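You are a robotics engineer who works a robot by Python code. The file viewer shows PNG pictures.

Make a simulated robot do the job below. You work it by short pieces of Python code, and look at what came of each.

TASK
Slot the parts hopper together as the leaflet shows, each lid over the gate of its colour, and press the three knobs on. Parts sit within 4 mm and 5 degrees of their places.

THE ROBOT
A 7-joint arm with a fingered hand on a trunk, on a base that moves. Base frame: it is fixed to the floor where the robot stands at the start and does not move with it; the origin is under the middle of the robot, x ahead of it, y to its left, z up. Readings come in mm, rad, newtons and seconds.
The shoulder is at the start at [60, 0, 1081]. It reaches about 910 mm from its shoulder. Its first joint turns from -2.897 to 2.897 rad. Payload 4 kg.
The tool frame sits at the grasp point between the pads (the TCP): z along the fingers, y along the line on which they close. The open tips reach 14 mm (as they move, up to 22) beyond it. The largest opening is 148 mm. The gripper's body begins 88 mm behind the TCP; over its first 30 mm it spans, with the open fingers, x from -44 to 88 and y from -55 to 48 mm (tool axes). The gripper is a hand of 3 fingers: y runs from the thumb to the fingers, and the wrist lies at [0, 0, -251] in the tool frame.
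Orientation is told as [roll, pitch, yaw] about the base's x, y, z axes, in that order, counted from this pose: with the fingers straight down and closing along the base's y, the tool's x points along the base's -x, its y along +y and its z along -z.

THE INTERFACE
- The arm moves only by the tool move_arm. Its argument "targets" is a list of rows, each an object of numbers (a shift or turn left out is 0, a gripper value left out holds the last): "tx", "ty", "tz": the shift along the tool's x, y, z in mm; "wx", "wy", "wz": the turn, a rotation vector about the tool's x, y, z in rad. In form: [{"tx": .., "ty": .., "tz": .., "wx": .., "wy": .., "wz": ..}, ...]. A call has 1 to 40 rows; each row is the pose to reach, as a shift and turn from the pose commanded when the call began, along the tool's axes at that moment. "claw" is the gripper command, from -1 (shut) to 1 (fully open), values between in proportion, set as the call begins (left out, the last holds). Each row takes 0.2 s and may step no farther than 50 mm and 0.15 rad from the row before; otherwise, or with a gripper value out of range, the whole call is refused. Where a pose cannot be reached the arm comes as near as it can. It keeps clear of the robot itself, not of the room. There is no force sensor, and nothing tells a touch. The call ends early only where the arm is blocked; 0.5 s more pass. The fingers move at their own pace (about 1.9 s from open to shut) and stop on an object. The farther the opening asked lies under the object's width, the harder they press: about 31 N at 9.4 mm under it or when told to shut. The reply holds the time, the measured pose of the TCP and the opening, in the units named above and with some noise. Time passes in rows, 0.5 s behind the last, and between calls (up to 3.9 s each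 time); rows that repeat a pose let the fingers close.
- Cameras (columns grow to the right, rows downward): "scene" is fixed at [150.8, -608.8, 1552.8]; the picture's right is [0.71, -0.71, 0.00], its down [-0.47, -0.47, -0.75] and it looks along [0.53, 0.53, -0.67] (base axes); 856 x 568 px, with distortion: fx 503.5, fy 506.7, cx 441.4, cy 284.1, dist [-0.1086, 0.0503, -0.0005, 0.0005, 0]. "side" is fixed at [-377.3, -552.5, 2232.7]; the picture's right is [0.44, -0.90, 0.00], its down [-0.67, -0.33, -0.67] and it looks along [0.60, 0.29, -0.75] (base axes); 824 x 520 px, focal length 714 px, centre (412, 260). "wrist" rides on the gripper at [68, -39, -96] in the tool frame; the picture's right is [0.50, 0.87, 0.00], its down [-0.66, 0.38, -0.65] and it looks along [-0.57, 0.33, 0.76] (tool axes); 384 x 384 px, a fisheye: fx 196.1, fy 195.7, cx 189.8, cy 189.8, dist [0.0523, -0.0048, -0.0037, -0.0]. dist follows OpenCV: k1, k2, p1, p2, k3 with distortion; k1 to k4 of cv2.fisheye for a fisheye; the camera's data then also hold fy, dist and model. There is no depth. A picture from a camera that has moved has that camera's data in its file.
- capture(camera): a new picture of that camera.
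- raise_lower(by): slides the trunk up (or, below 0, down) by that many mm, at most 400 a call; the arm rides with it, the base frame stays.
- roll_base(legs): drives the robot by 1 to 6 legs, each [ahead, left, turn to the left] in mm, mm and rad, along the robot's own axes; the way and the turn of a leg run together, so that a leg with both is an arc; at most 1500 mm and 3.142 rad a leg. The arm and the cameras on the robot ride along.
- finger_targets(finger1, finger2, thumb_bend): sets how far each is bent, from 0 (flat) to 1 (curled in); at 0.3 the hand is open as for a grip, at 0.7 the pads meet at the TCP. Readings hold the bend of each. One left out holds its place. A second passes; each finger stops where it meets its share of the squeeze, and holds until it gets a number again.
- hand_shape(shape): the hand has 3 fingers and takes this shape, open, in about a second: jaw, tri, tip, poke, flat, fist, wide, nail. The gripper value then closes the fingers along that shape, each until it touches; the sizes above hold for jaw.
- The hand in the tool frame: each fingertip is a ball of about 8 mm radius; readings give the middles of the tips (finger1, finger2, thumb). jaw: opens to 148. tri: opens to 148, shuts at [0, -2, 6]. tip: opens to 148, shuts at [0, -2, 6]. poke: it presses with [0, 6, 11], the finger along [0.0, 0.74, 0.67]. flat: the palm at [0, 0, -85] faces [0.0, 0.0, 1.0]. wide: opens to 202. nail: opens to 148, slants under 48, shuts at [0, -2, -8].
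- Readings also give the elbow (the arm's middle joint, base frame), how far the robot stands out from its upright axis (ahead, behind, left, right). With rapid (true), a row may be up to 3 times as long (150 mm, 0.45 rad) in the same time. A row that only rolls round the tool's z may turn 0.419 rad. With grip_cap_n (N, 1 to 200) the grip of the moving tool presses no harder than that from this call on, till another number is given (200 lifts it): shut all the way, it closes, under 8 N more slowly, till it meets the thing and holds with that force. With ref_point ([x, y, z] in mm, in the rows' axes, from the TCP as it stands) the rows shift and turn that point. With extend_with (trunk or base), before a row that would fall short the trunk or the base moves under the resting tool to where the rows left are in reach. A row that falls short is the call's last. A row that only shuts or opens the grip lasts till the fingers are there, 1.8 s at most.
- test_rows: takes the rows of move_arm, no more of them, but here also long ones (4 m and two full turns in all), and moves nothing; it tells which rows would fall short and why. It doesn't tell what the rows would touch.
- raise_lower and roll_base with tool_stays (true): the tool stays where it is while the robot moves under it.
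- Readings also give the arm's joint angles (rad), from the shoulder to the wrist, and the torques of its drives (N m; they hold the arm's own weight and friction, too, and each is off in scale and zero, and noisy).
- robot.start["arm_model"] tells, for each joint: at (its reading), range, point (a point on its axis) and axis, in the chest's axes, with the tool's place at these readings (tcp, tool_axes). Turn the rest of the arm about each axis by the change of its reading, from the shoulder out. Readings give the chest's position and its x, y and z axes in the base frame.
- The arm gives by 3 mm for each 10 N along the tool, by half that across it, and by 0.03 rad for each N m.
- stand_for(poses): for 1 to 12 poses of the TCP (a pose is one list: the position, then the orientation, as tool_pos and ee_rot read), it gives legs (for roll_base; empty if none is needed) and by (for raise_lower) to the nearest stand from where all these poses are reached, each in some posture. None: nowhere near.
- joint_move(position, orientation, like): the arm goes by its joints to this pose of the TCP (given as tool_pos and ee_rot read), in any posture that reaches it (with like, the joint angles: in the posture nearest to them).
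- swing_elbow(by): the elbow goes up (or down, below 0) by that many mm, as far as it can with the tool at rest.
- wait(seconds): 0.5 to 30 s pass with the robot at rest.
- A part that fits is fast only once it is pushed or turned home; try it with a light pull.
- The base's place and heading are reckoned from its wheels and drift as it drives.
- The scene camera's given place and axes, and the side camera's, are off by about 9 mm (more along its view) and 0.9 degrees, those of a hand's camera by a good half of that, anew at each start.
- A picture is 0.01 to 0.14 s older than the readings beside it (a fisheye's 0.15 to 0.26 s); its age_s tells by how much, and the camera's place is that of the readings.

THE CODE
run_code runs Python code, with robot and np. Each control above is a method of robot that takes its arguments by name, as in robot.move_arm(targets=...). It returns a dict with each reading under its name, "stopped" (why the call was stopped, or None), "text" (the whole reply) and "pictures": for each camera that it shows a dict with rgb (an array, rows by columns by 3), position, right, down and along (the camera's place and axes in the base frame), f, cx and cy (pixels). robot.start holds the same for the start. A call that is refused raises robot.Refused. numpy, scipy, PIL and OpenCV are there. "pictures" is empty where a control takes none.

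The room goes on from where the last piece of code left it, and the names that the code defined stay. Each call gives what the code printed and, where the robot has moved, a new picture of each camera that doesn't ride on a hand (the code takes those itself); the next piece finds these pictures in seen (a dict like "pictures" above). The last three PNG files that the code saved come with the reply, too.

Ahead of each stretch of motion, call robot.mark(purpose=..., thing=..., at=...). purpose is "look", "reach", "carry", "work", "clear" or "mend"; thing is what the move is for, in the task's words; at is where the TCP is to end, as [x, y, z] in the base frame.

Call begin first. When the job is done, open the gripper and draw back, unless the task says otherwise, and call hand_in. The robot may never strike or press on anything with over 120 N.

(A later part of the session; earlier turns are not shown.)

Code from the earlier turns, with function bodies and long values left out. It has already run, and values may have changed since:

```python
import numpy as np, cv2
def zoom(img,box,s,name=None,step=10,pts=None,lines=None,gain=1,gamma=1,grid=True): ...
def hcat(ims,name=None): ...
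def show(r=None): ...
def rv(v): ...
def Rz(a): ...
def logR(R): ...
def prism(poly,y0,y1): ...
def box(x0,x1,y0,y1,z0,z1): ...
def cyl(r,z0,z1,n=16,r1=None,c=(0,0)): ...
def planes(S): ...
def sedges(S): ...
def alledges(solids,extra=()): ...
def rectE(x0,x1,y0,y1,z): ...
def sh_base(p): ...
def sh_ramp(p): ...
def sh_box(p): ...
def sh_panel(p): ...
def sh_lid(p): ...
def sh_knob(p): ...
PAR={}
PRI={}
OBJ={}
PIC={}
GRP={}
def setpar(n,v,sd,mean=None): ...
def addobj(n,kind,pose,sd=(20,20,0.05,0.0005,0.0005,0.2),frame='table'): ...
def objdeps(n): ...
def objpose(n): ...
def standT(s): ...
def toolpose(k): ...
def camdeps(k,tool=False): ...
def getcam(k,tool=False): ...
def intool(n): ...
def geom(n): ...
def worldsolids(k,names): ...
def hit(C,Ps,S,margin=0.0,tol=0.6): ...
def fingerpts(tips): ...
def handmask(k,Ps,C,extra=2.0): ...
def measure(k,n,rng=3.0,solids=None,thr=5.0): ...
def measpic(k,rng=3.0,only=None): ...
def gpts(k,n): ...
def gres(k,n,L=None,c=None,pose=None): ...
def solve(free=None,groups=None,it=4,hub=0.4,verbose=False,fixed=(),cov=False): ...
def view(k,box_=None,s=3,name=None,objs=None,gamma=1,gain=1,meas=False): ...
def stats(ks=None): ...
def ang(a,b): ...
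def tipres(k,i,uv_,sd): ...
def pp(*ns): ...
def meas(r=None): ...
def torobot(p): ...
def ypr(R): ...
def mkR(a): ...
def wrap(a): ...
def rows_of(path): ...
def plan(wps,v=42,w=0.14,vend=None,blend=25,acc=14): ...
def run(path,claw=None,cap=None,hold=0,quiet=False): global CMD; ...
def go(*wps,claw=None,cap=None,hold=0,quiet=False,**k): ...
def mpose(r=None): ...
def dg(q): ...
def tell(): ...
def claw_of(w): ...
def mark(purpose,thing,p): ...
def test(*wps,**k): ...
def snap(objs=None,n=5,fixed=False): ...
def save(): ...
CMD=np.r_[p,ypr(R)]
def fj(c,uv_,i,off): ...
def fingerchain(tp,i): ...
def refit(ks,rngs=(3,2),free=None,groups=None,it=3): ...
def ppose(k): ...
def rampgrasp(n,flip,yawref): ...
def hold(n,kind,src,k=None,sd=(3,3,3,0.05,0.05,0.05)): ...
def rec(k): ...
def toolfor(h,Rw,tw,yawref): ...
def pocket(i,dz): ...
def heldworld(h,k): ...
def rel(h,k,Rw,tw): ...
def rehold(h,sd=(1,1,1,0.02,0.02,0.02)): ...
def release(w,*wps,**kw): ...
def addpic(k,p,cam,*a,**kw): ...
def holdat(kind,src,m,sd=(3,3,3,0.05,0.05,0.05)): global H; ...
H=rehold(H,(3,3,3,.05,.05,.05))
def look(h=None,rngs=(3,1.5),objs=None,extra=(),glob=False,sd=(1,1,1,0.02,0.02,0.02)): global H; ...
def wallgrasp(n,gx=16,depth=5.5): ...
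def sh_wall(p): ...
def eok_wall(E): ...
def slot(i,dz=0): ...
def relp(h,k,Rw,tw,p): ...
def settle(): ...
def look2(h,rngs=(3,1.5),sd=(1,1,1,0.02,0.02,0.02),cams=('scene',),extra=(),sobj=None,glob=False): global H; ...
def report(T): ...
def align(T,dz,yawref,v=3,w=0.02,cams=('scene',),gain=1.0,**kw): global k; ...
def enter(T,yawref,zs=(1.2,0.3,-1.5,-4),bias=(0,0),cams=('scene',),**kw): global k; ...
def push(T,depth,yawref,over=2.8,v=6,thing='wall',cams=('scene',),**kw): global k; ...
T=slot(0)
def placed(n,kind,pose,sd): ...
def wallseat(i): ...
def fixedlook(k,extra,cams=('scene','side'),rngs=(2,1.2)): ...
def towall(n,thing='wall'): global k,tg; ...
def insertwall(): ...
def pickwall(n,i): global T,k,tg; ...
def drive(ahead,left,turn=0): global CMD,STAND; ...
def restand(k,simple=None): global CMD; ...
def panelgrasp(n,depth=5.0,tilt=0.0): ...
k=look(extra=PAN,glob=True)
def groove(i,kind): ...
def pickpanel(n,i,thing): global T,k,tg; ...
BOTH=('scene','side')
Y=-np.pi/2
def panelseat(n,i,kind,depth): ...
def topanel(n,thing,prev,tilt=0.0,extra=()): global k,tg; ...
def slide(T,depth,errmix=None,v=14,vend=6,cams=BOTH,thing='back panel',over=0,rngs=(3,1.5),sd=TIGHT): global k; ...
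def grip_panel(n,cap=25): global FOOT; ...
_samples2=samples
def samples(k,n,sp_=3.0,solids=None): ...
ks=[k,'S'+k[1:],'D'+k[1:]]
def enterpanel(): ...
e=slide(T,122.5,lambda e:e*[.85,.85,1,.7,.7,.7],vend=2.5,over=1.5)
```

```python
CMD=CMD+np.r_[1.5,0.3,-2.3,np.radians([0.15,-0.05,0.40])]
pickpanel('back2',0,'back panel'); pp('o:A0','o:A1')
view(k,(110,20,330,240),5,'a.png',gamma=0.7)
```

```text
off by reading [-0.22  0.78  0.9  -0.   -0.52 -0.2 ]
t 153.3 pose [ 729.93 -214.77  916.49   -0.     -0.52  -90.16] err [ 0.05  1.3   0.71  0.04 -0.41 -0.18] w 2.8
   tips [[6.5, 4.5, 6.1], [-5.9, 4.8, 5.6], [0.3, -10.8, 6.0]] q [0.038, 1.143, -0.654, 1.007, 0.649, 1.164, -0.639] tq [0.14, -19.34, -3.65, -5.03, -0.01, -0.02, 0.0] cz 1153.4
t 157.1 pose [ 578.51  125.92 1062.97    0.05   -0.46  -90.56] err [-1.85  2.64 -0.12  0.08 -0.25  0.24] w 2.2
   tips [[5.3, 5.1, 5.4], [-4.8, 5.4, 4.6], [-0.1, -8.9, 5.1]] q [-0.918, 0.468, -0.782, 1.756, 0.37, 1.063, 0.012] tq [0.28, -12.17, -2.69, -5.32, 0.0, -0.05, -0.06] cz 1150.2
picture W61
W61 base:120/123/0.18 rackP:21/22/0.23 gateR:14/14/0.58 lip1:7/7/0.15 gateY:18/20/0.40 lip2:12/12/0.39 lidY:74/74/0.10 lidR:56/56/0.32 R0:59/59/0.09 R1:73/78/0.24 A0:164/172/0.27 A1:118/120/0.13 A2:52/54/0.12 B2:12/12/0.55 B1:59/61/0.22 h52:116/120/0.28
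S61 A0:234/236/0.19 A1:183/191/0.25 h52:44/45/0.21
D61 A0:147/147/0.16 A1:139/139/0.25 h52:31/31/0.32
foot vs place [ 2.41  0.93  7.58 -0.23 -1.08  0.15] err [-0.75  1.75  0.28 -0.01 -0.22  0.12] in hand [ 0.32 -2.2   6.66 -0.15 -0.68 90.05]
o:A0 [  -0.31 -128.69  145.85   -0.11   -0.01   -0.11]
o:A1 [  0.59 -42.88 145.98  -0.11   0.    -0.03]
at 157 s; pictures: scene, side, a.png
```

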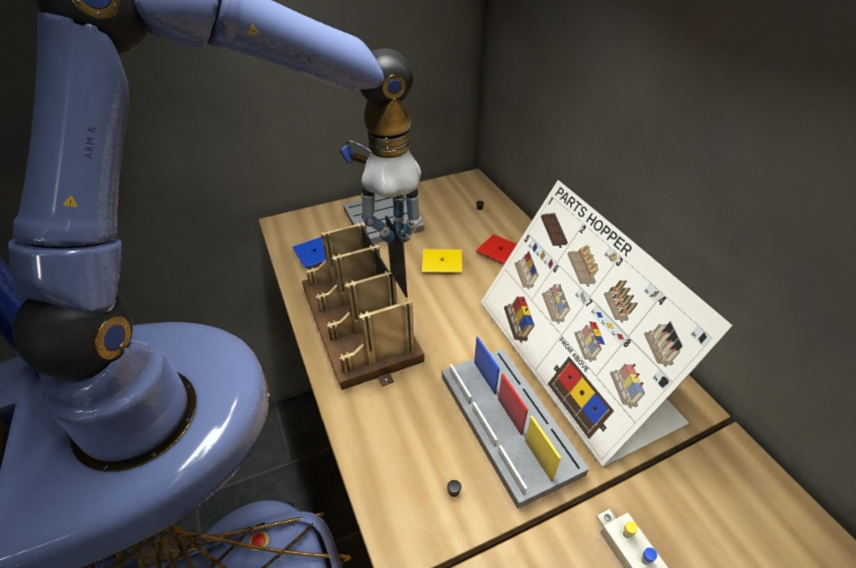

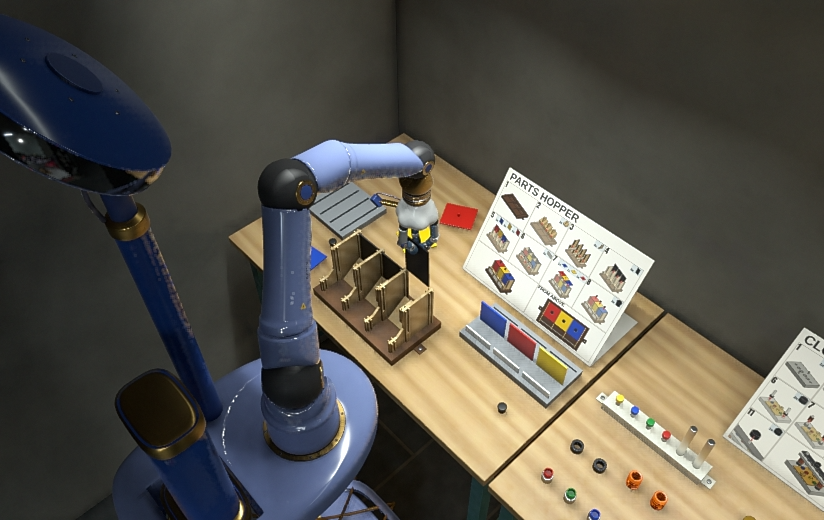

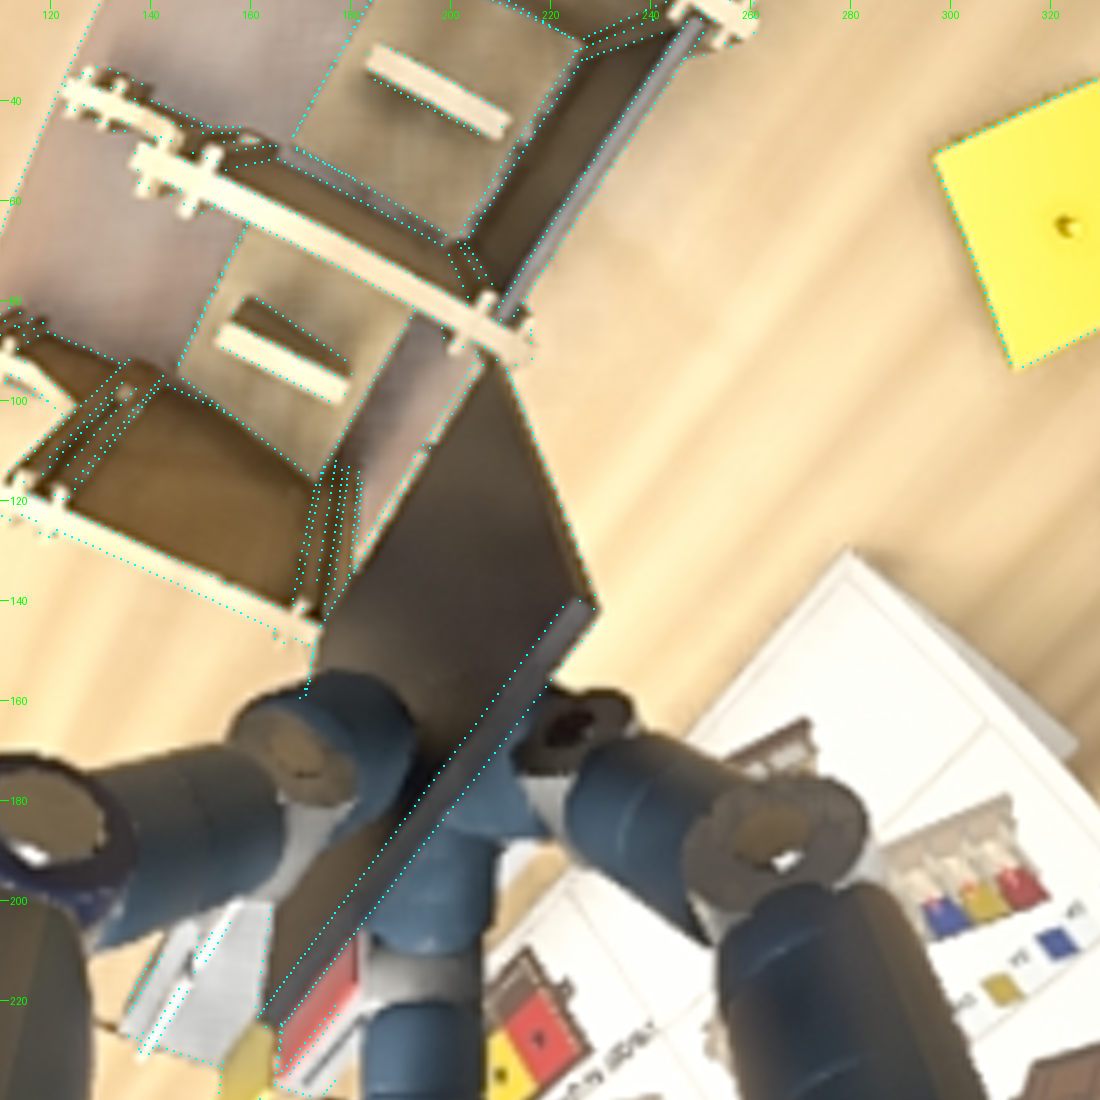

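```python
e=align(T,2.2,Y,cams=BOTH); stats([k])
hcat([view(k,(160,60,240,170),7,gamma=0.7,objs=[H],meas=True),zoom(PIC[k]['c0'].imgf,(160,60,240,170),7,gamma=0.7)],'a.png')
hcat([view('S'+k[1:],(375,235,430,315),10,objs=[H],gamma=0.7),view('D'+k[1:],(390,230,445,310),10,objs=[H],gamma=0.7)],'b.png')
```

```text
picture W62
foot vs place [ 0.37 -0.12  2.07  0.02  0.13 -0.34] err [-0.23  1.72  0.48  0.01 -0.05 -0.17] in hand [ 0.47 -2.08  6.32 -0.14 -0.73 90.  ]
W62 base:106/109/0.17 rackP:29/29/0.35 gateR:14/14/0.51 lip1:11/11/0.22 gateY:20/22/0.41 lip2:12/12/0.41 lidY:74/74/0.07 lidR:56/56/0.24 R0:60/60/0.11 R1:73/78/0.26 A0:165/168/0.22 A1:118/122/0.11 A2:55/55/0.12 B2:13/13/0.41 B1:61/63/0.19 h53:114/118/0.20
at 158 s; pictures: scene, side, a.png, b.png
```

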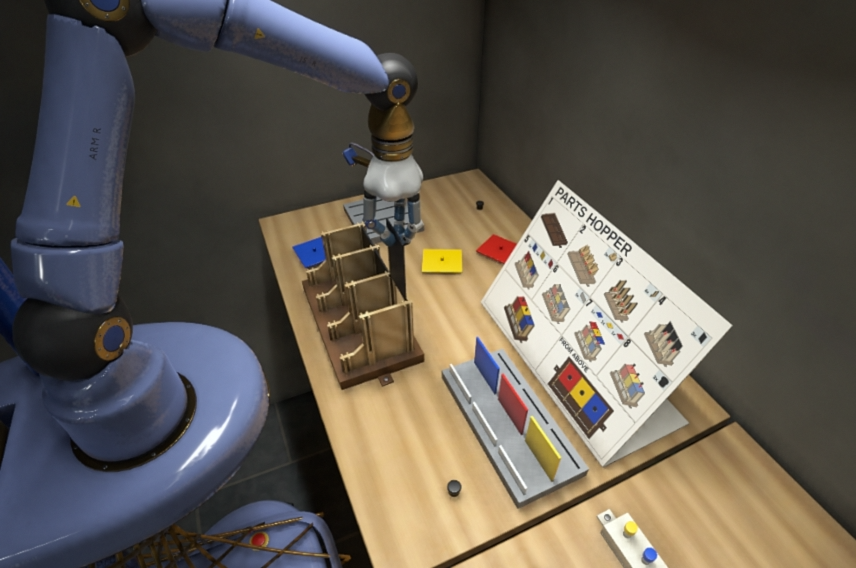

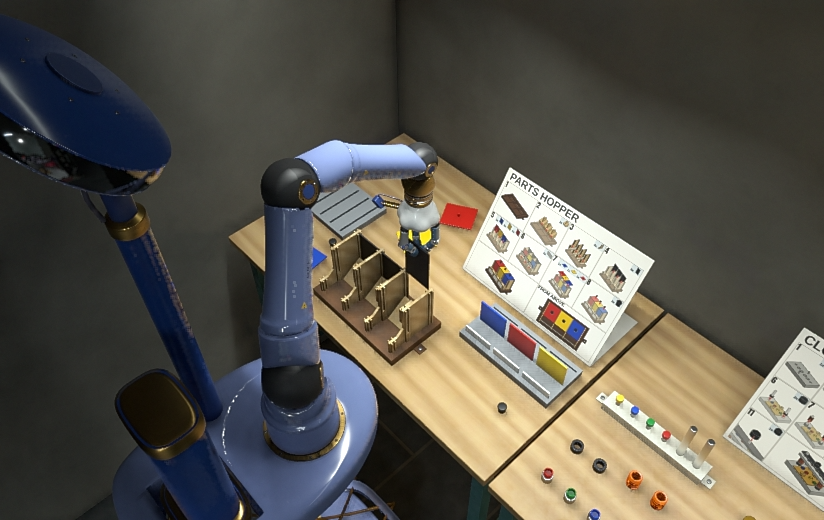

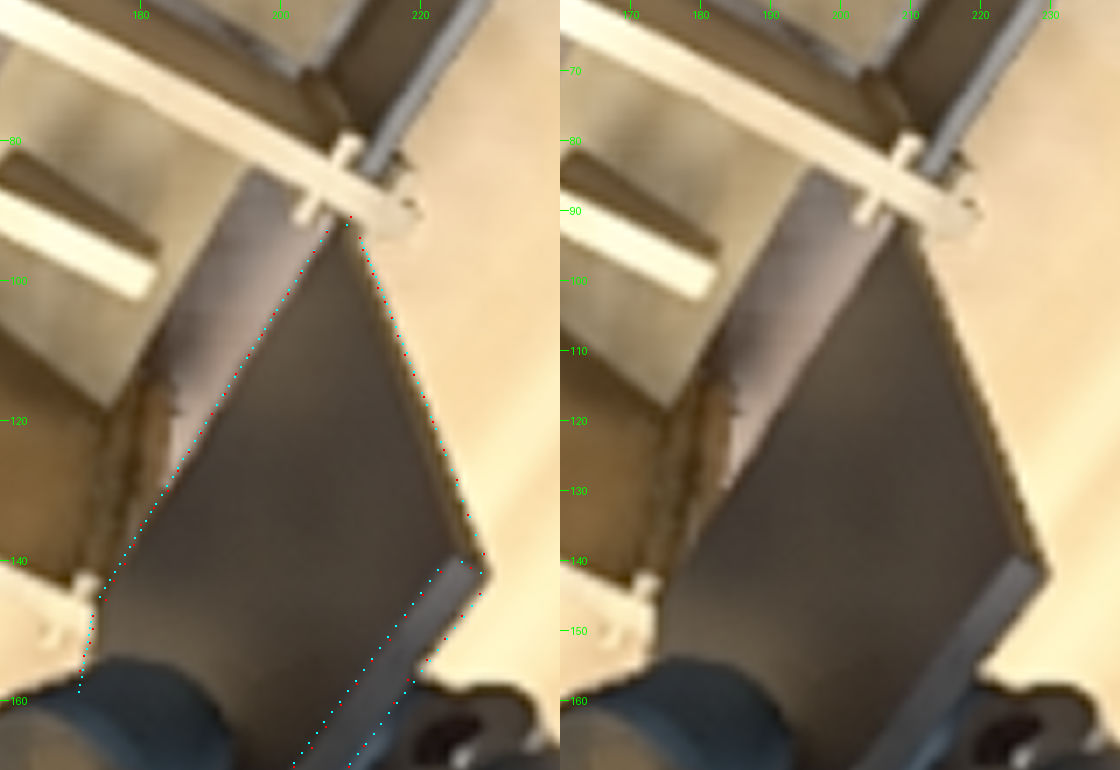

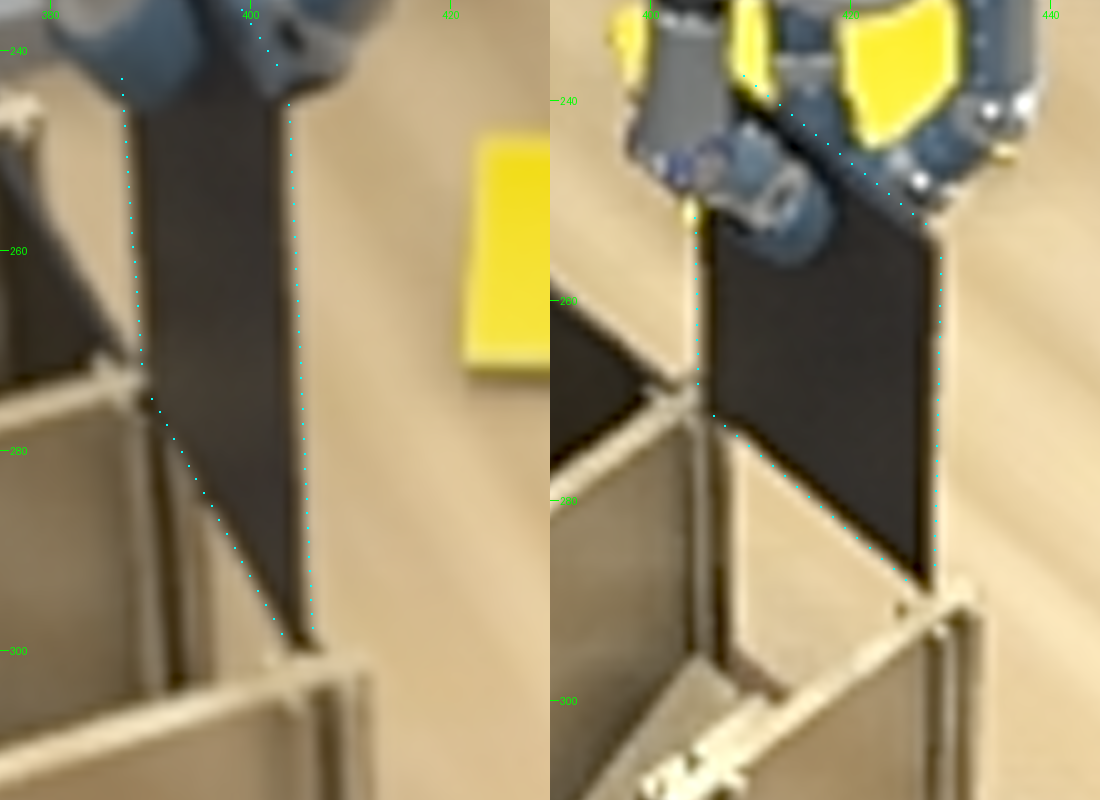

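```python
e=enter(T,Y,zs=(1.3,0.3,-1.5,-4),cams=BOTH)
if e[2]<-2.8:
    e=slide(T,122.5,lambda e:e*[.85,.85,1,.7,.7,.7],vend=2.5,over=1.5)
    view(k,(110,20,330,240),5,'a.png',gamma=0.7)
    if e[2]<-120.5:
        panelseat('B0',0,'back',122)
        topanel('gateB','blue gate','back panel')
        view(k,(110,20,330,240),5,'b.png',gamma=0.7); save()
```

```text
picture W63
tq [-0.06, -12.08, -2.87, -5.52, -0.02, 0.02, 0.0]
foot vs place [ 0.34 -0.84 -4.33  0.02  0.07  0.27] err [ 0.24  0.81  0.07 -0.03  0.08 -0.03] in hand [ 0.45 -2.1   6.4  -0.08 -0.79 90.13]
picture W64
tq [-0.25, -10.82, -1.41, -2.1, 0.12, -0.07, -0.02]
foot vs place [   0.01   -0.63 -120.47   -0.25   -0.32   -0.1 ] err [ 0.01  0.67  2.32 -0.16 -0.36 -0.2 ] in hand [ 0.47 -2.44  7.69 -0.19 -0.69 90.21]
top vs place [  -0.66   -0.11 -120.47   -0.25   -0.32   -0.1 ]
at 162 s; pictures: scene, side, a.png
```

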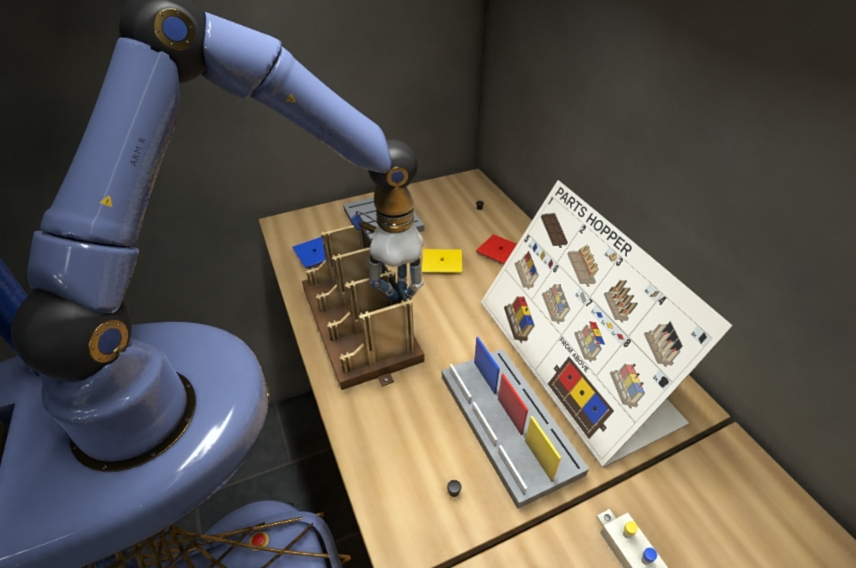

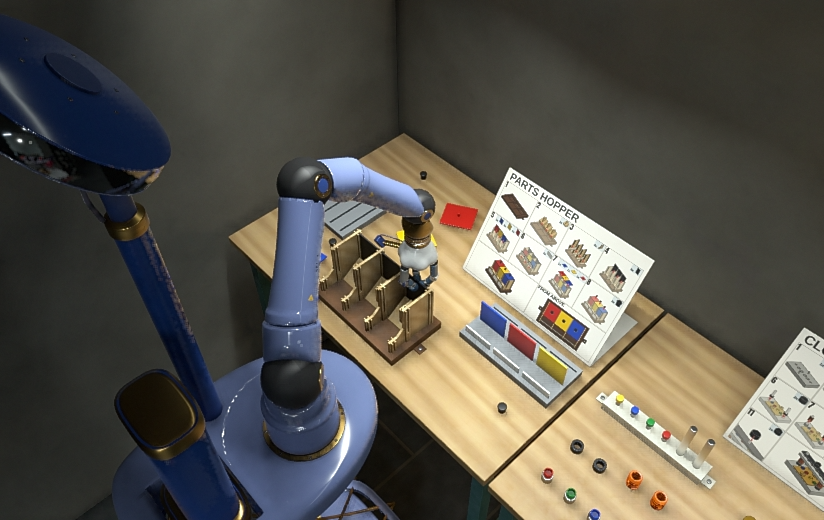

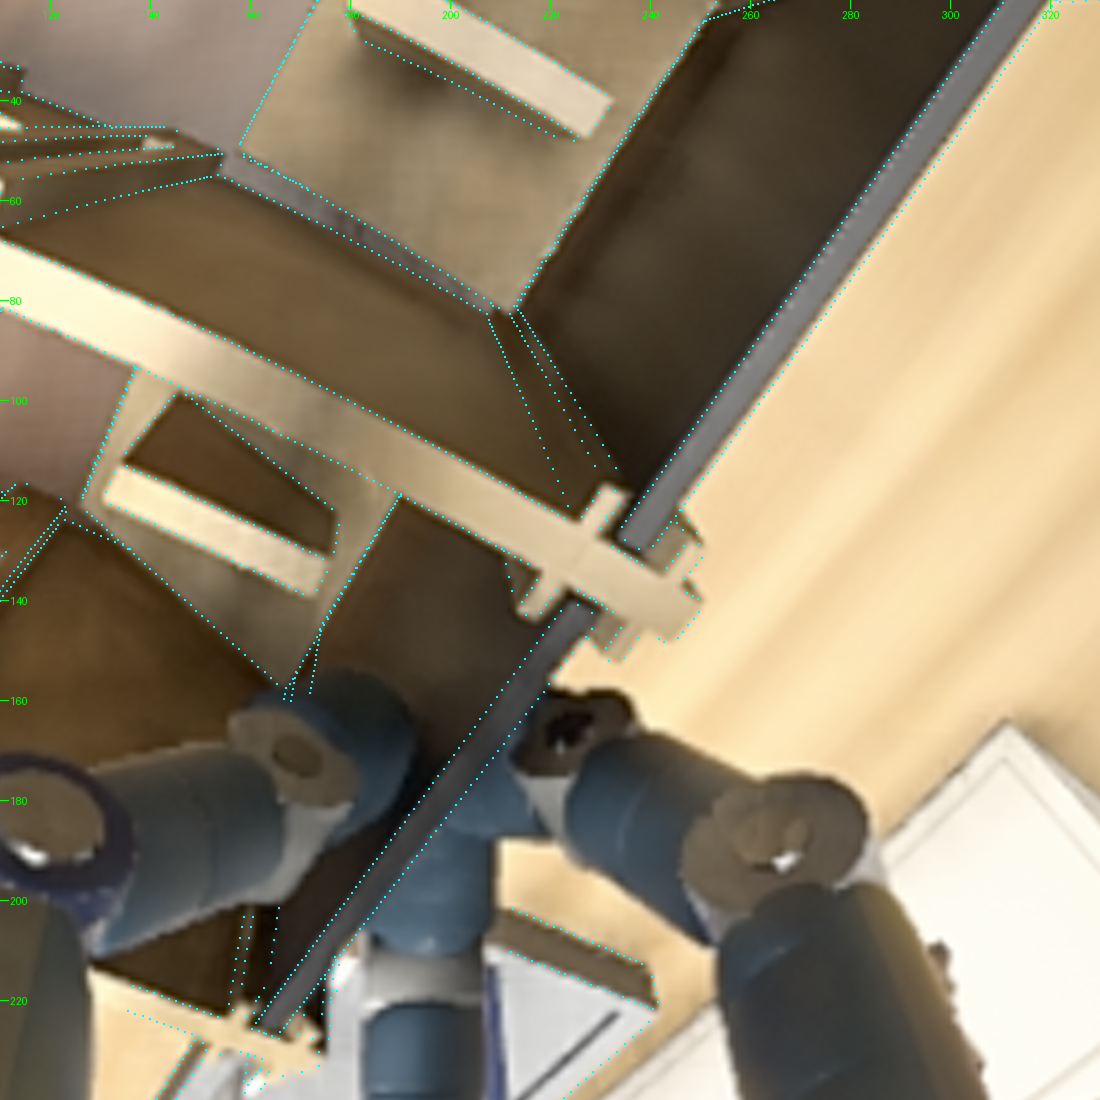

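```python
panelseat('B0',0,'back',121.5)
topanel('gateB','blue gate','back panel')
fixedlook(k,['B0','B1','B2']); pp('o:B0','o:B1','o:B2')
view(k,(110,20,330,240),5,'b.png',gamma=0.7); save()
```

```text
t 166.1 pose [680.06 -35.29 909.48   0.11  -0.23 -90.04] err [-0.39  0.79  1.    0.11 -0.23 -0.05] w 24.1
   tips [[17.8, 11.8, 6.4], [-18.3, 9.9, 5.8], [-0.4, -21.1, 5.7]] q [-0.363, 0.911, -0.618, 1.511, 0.618, 0.918, -0.461] tq [-0.12, -17.24, -3.44, -4.31, 0.01, -0.07, -0.04] cz 1149.0
picture W65
target [680.44 -36.12 881.55   0.    -0.   -90.07] at [679.87 -35.16 909.49   0.17  -0.16 -89.92] err [-0.58  0.92  1.02  0.17 -0.16  0.07]
W65 rackP:142/145/0.12 gateB:72/72/0.14 lip0:55/55/0.33 gateR:51/51/0.16 lip1:5/5/0.49 gateY:9/9/0.27 k3:36/36/0.13
o:gateB [-0.27 90.04 91.02  0.05 -0.21  0.03]
o:B0 [ 59.91 -85.87 145.39   0.     0.    -0.69]
o:B1 [ 60.31  -0.23 144.49  -0.01   0.09   0.18]
o:B2 [ 60.73  85.77 144.23   0.09   0.1    0.23]
at 166 s; pictures: scene, side, b.png
```

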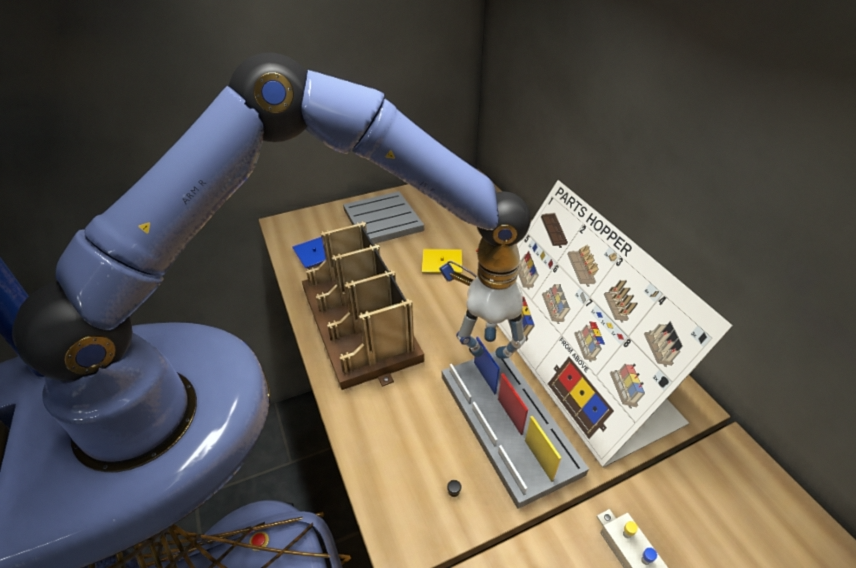

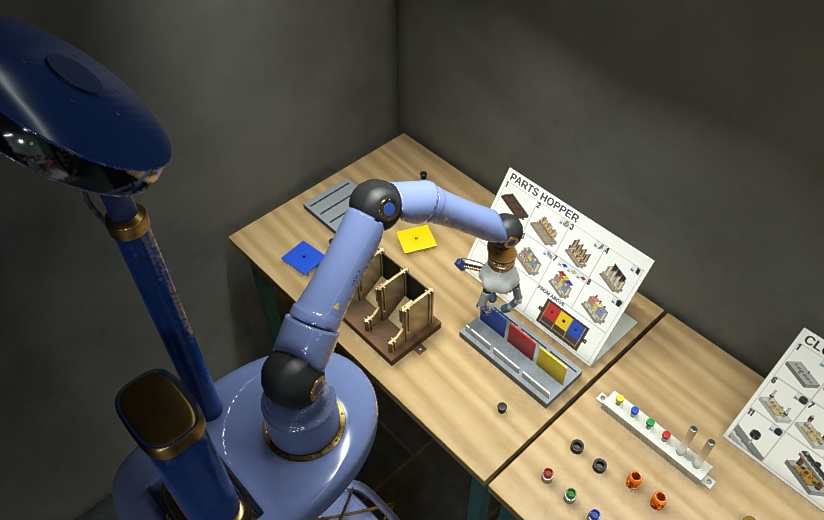

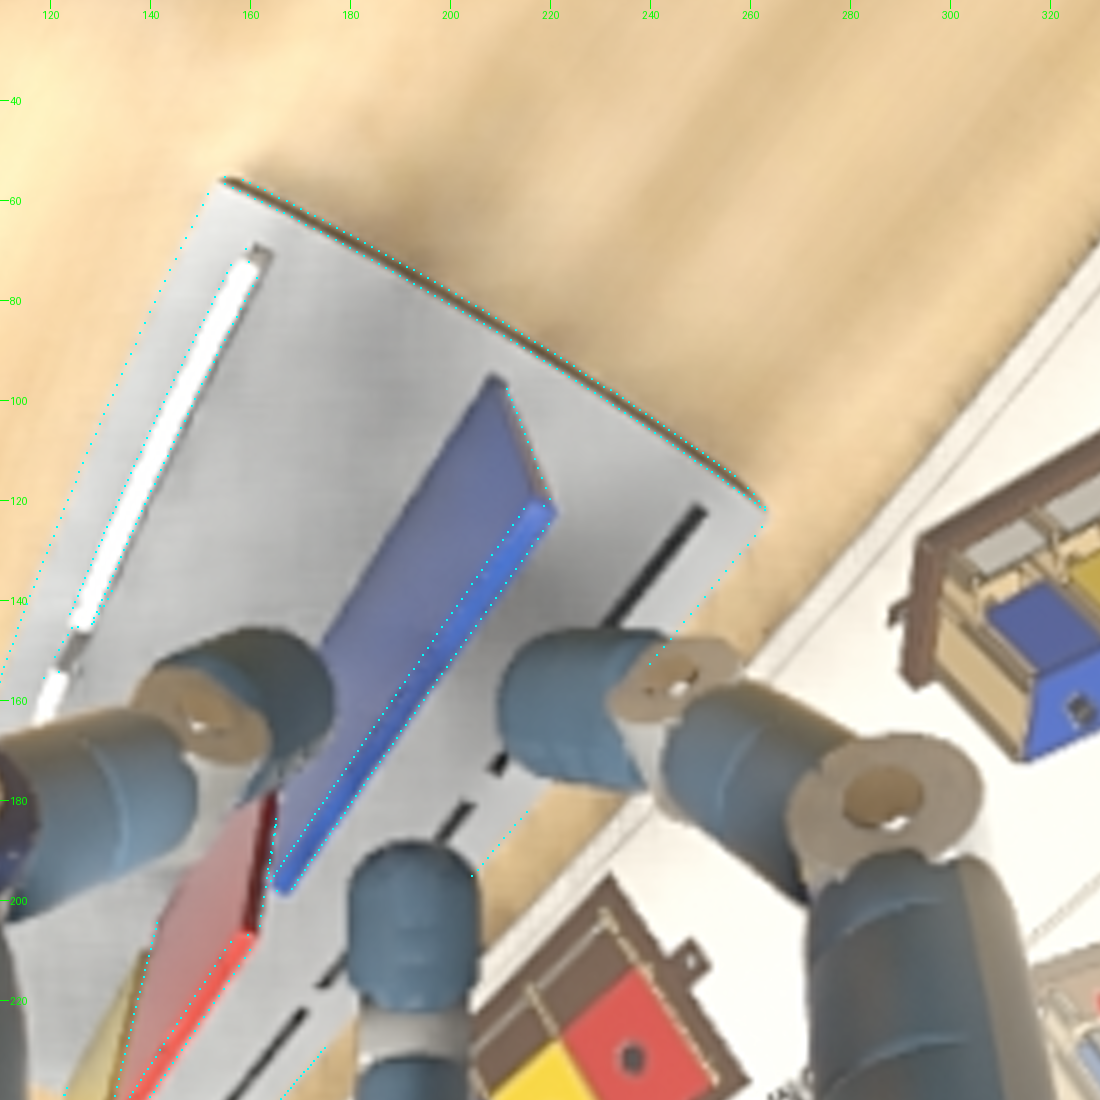

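```python
PAR['s:gate'][2]=87; PRI['s:gate'][0][2]=87
pickpanel('gateB',0,'blue gate'); pp('o:A0','o:A1')
view(k,(110,20,330,240),5,'a.png',gamma=0.7)
hcat([view('S'+k[1:],(335,245,400,330),9,objs=[H],gamma=0.7),view('D'+k[1:],(365,245,430,330),9,objs=[H],gamma=0.7)],'b.png')
```

```text
off by reading [ 0.94  1.   -1.57  0.11 -0.23  0.03]
t 168.3 pose [681.35 -35.02 880.08   0.11  -0.23 -90.04] err [ 0.56  1.64 -0.66  0.2  -0.31  0.09] w 5.7
   tips [[6.3, 4.8, 4.7], [-5.8, 5.6, 5.1], [-0.1, -10.7, 4.8]] q [-0.344, 0.96, -0.586, 1.508, 0.639, 0.867, -0.473] tq [0.14, -17.06, -3.67, -4.37, -0.02, -0.03, -0.01] cz 1149.0
t 171.5 pose [ 504.57  123.03 1029.07   -0.06    0.17  -90.79] err [-0.69 -0.56 -0.03 -0.01 -0.06 -0.01] w 5.6
   tips [[3.6, 4.6, 3.9], [-5.2, 5.0, 3.9], [-0.6, -9.2, 5.3]] q [-1.063, 0.33, -0.801, 2.056, 0.309, 0.878, 0.094] tq [0.5, -8.87, -1.76, -5.34, 0.04, 0.08, -0.04] cz 1149.4
picture W66
W66 base:127/129/0.17 rackP:43/44/0.15 gateR:3/3/0.28 lip2:12/12/0.33 lidY:67/67/0.17 lidR:31/31/0.22 k3:34/34/0.30 R2:50/51/0.13 R0:29/29/0.08 R1:91/91/0.13 A0:94/101/0.28 A1:159/164/0.19 A2:185/191/0.20 A3:14/14/0.31 B2:25/25/0.12 B1:48/48/0.11 B0:28/28/0.18 h57:112/116/0.15
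S66 A0:235/236/0.20 A1:150/160/0.20 h57:40/43/0.23
D66 A0:147/147/0.18 A1:94/95/0.20 h57:31/32/0.23
foot vs place [ 1.92 -1.3   8.92 -1.06 -0.54 -1.89] err [ 0.87  0.29 -0.18  0.07 -0.07 -0.16] in hand [-0.01 -2.84  8.39 -1.02 -0.76 88.27]
o:A0 [  -0.31 -128.7   145.86   -0.11   -0.02   -0.11]
o:A1 [  0.59 -42.88 145.99  -0.1    0.    -0.02]
at 172 s; pictures: scene, side, a.png, b.png
```

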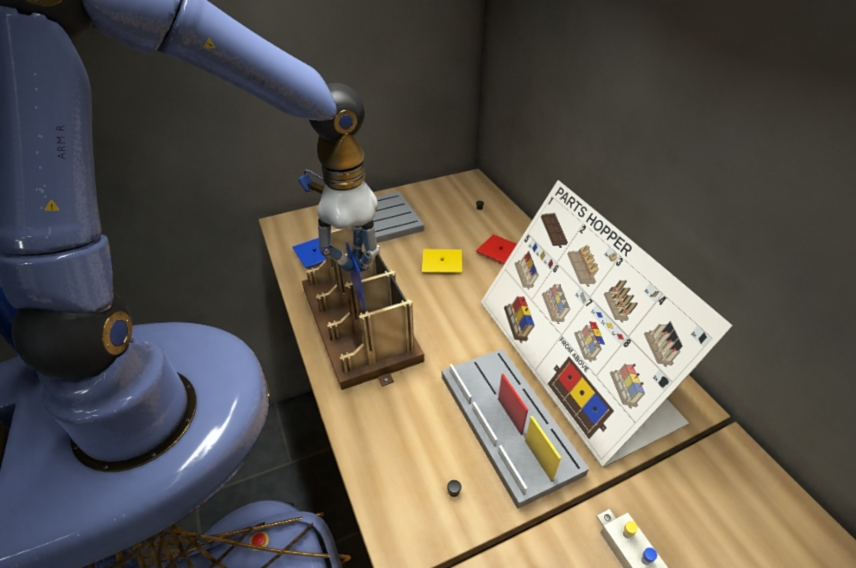

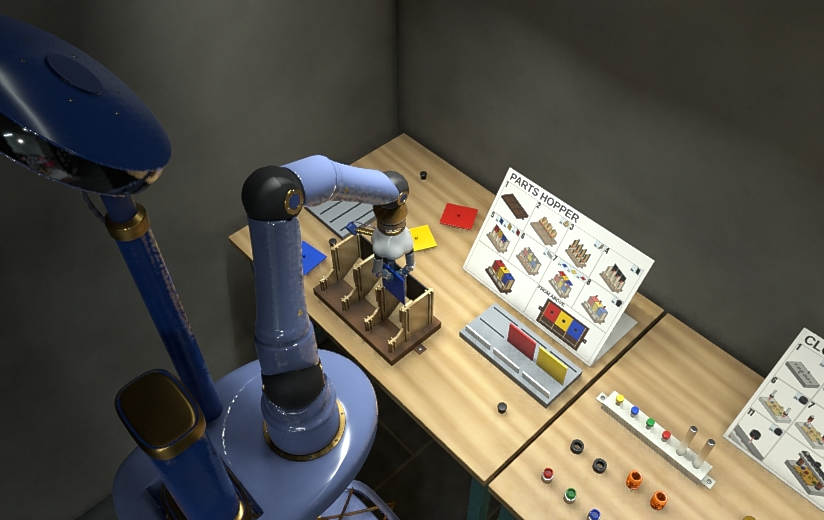

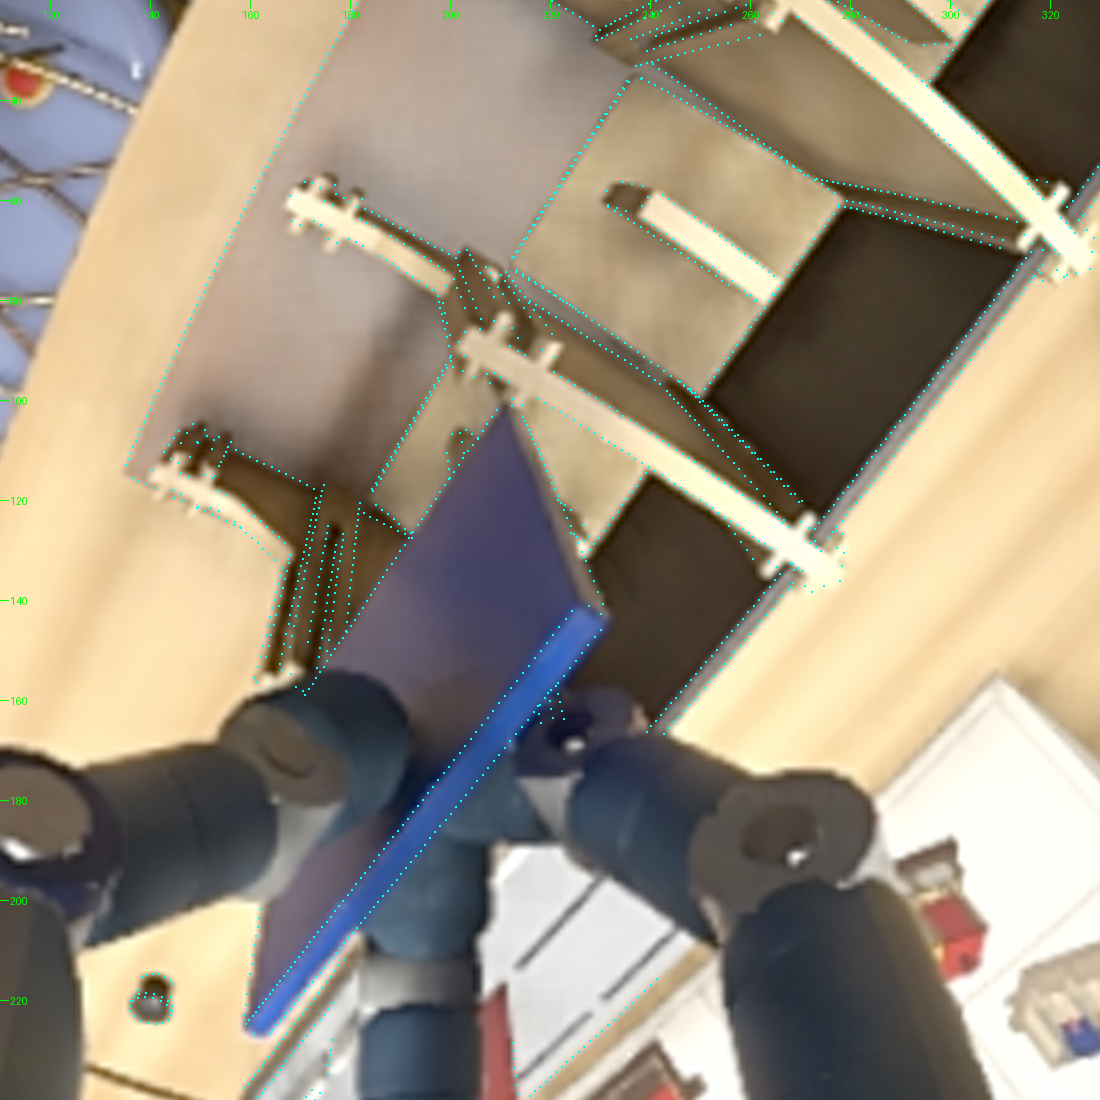

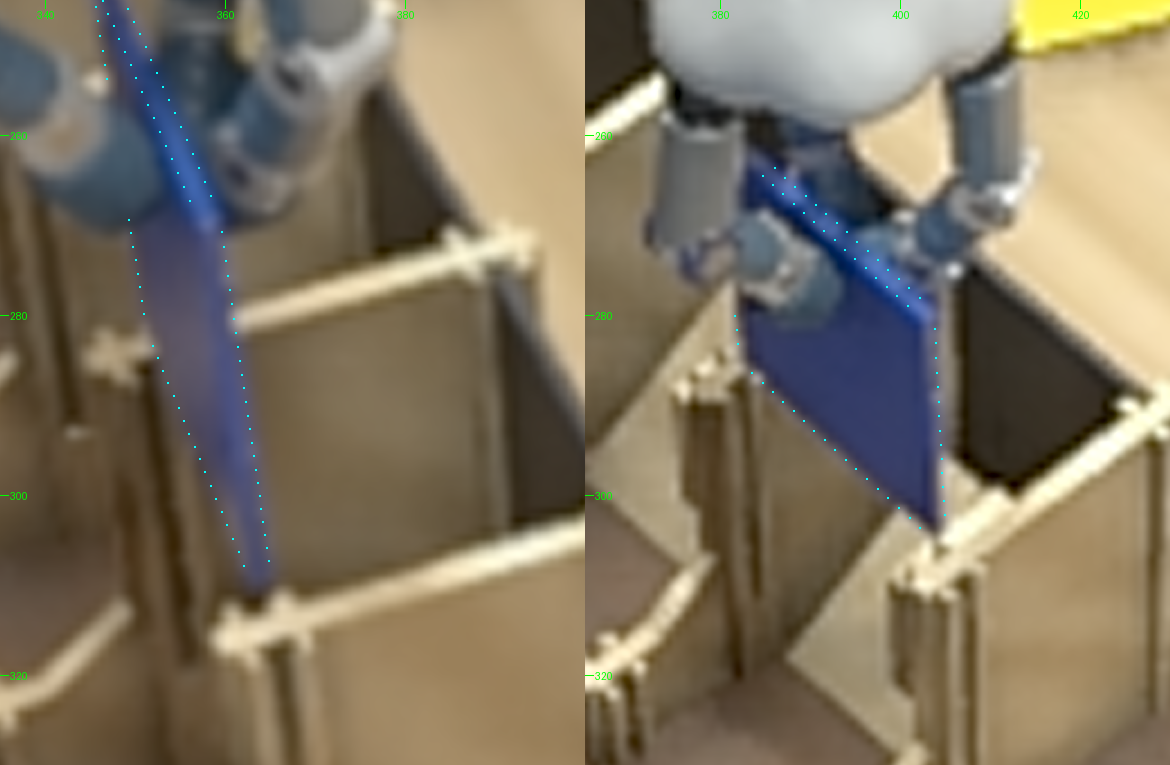

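```python
e=enterpanel()
if e[2]<-2.8:
    e=slide(T,88,lambda e:e*[.85,.85,1,.7,.7,.7],vend=2.5,over=1.5,thing='blue gate')
view(k,(110,20,330,240),5,'a.png',gamma=0.7)
```

```text
picture W67
foot vs place [-0.9   0.68  1.84  0.53  0.26  0.28] err [ 0.38  0.63 -0.69 -0.13  0.18 -0.19] in hand [ 0.49 -2.92  8.53 -0.28 -0.75 88.58]
picture W68
tq [0.52, -9.06, -1.64, -5.24, 0.06, -0.07, -0.05]
foot vs place [ 0.13  0.45 -3.04  0.11 -0.23  0.18] err [ 0.11  1.06  0.5   0.15 -0.04  0.09] in hand [ 0.57 -2.82  8.32 -0.46 -0.75 88.48]
picture W69
tq [-0.34, -9.2, -1.35, -2.02, 0.06, -0.12, -0.02]
foot vs place [ -0.32  -0.1  -86.87  -0.15   0.02  -0.28] err [ 0.1   1.02  1.69  0.04 -0.02 -0.21] in hand [ 0.51 -3.08  9.75 -0.54 -0.74 88.47]
top vs place [ -0.3    0.12 -86.87  -0.15   0.02  -0.28]
at 176 s; pictures: scene, side, a.png
```

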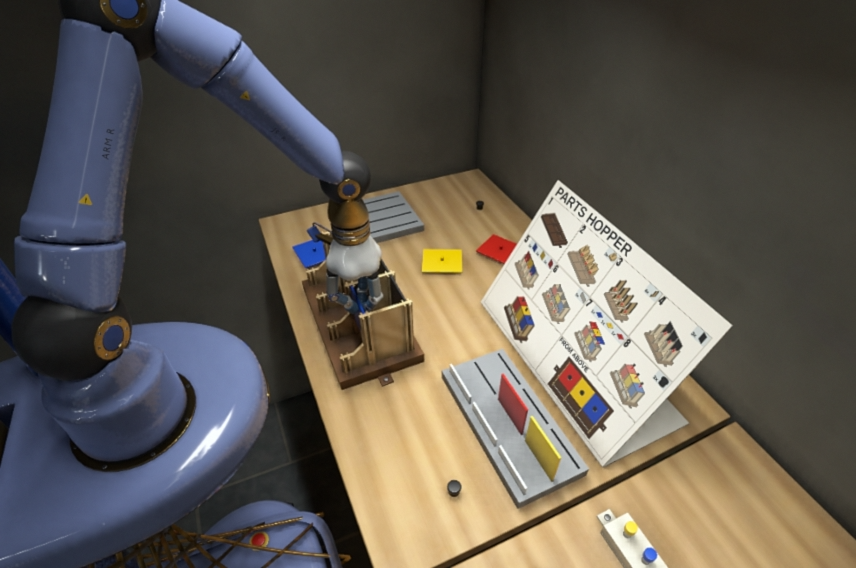

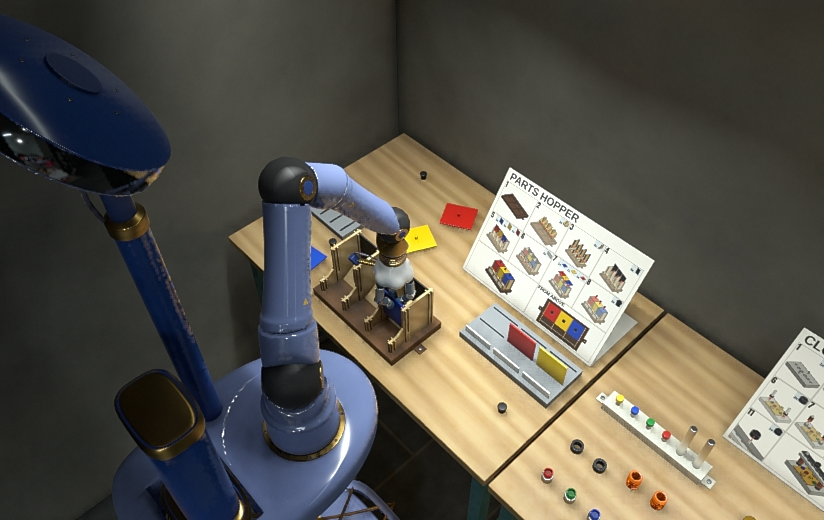

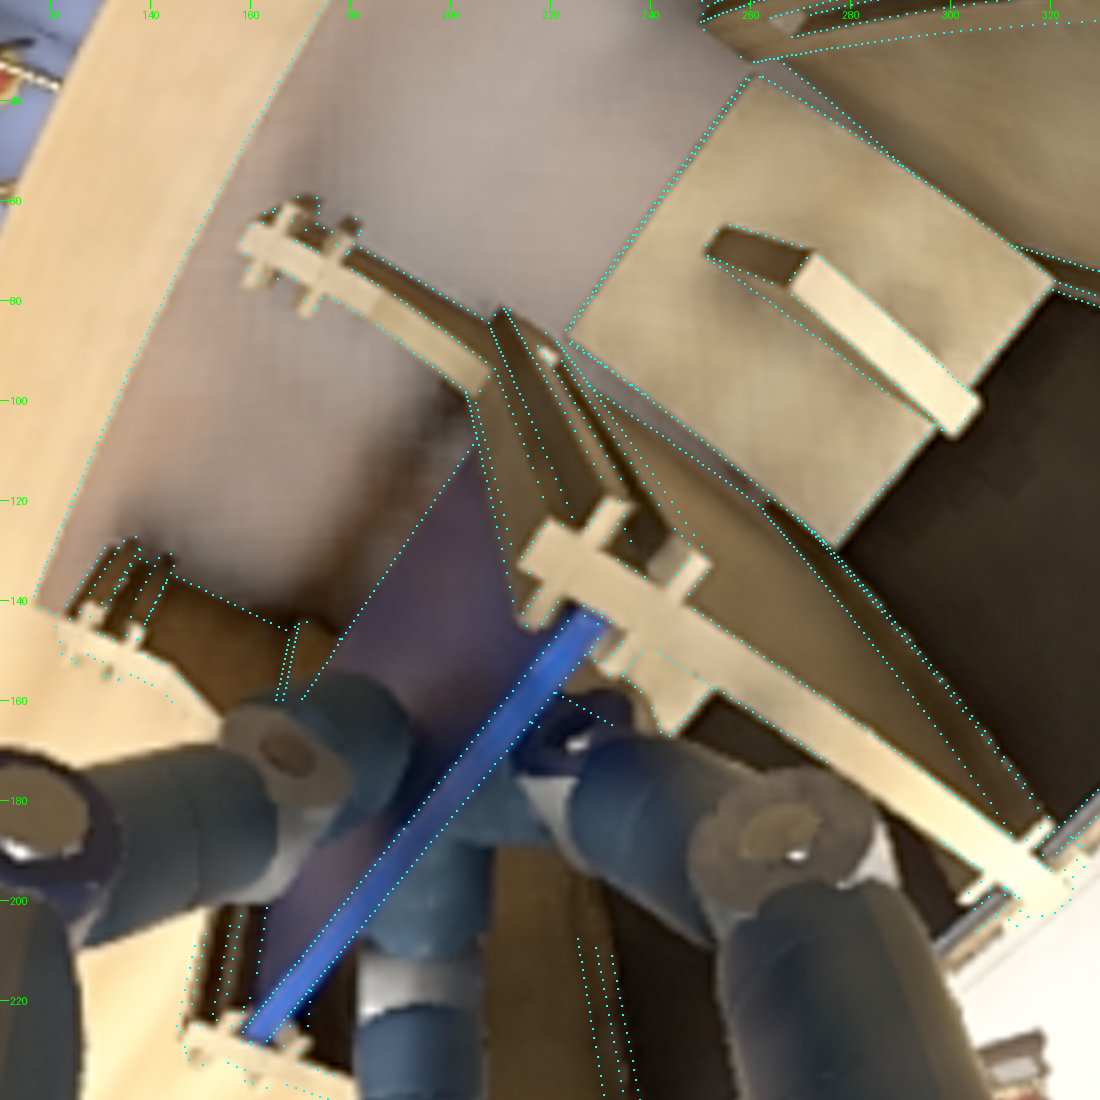

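```python
panelseat('G0',0,'gate',88)
topanel('gateR','red gate','blue gate')
view(k,(110,20,330,240),5,'b.png',gamma=0.7); save()
```

```text
t 180.2 pose [ 679.79 -126.84  908.48   -0.12   -0.18  -89.87] err [-0.58 -0.59 -0.   -0.12 -0.18  0.19] w 25.5
   tips [[17.4, 9.7, 5.6], [-19.0, 10.8, 6.1], [0.6, -21.1, 6.0]] q [-0.161, 0.932, -0.583, 1.449, 0.585, 0.934, -0.599] tq [-0.03, -17.59, -3.63, -4.38, -0.03, -0.08, -0.03] cz 1150.6
picture W70
target [ 680.35 -126.11  881.37    0.     -0.    -89.99] at [ 680.94 -127.18  907.99    0.01   -0.12  -89.82] err [ 0.56 -0.93 -0.49  0.01 -0.12  0.24]
W70 rackP:131/131/0.14 lip0:41/41/0.35 gateR:68/68/0.16 lip1:57/57/0.31 gateY:51/51/0.25 lip2:5/5/0.38 k3:34/34/0.23
o:gateR [-0.2   0.05 90.9  -0.04 -0.28  0.11]
at 180 s; pictures: scene, side, b.png
```

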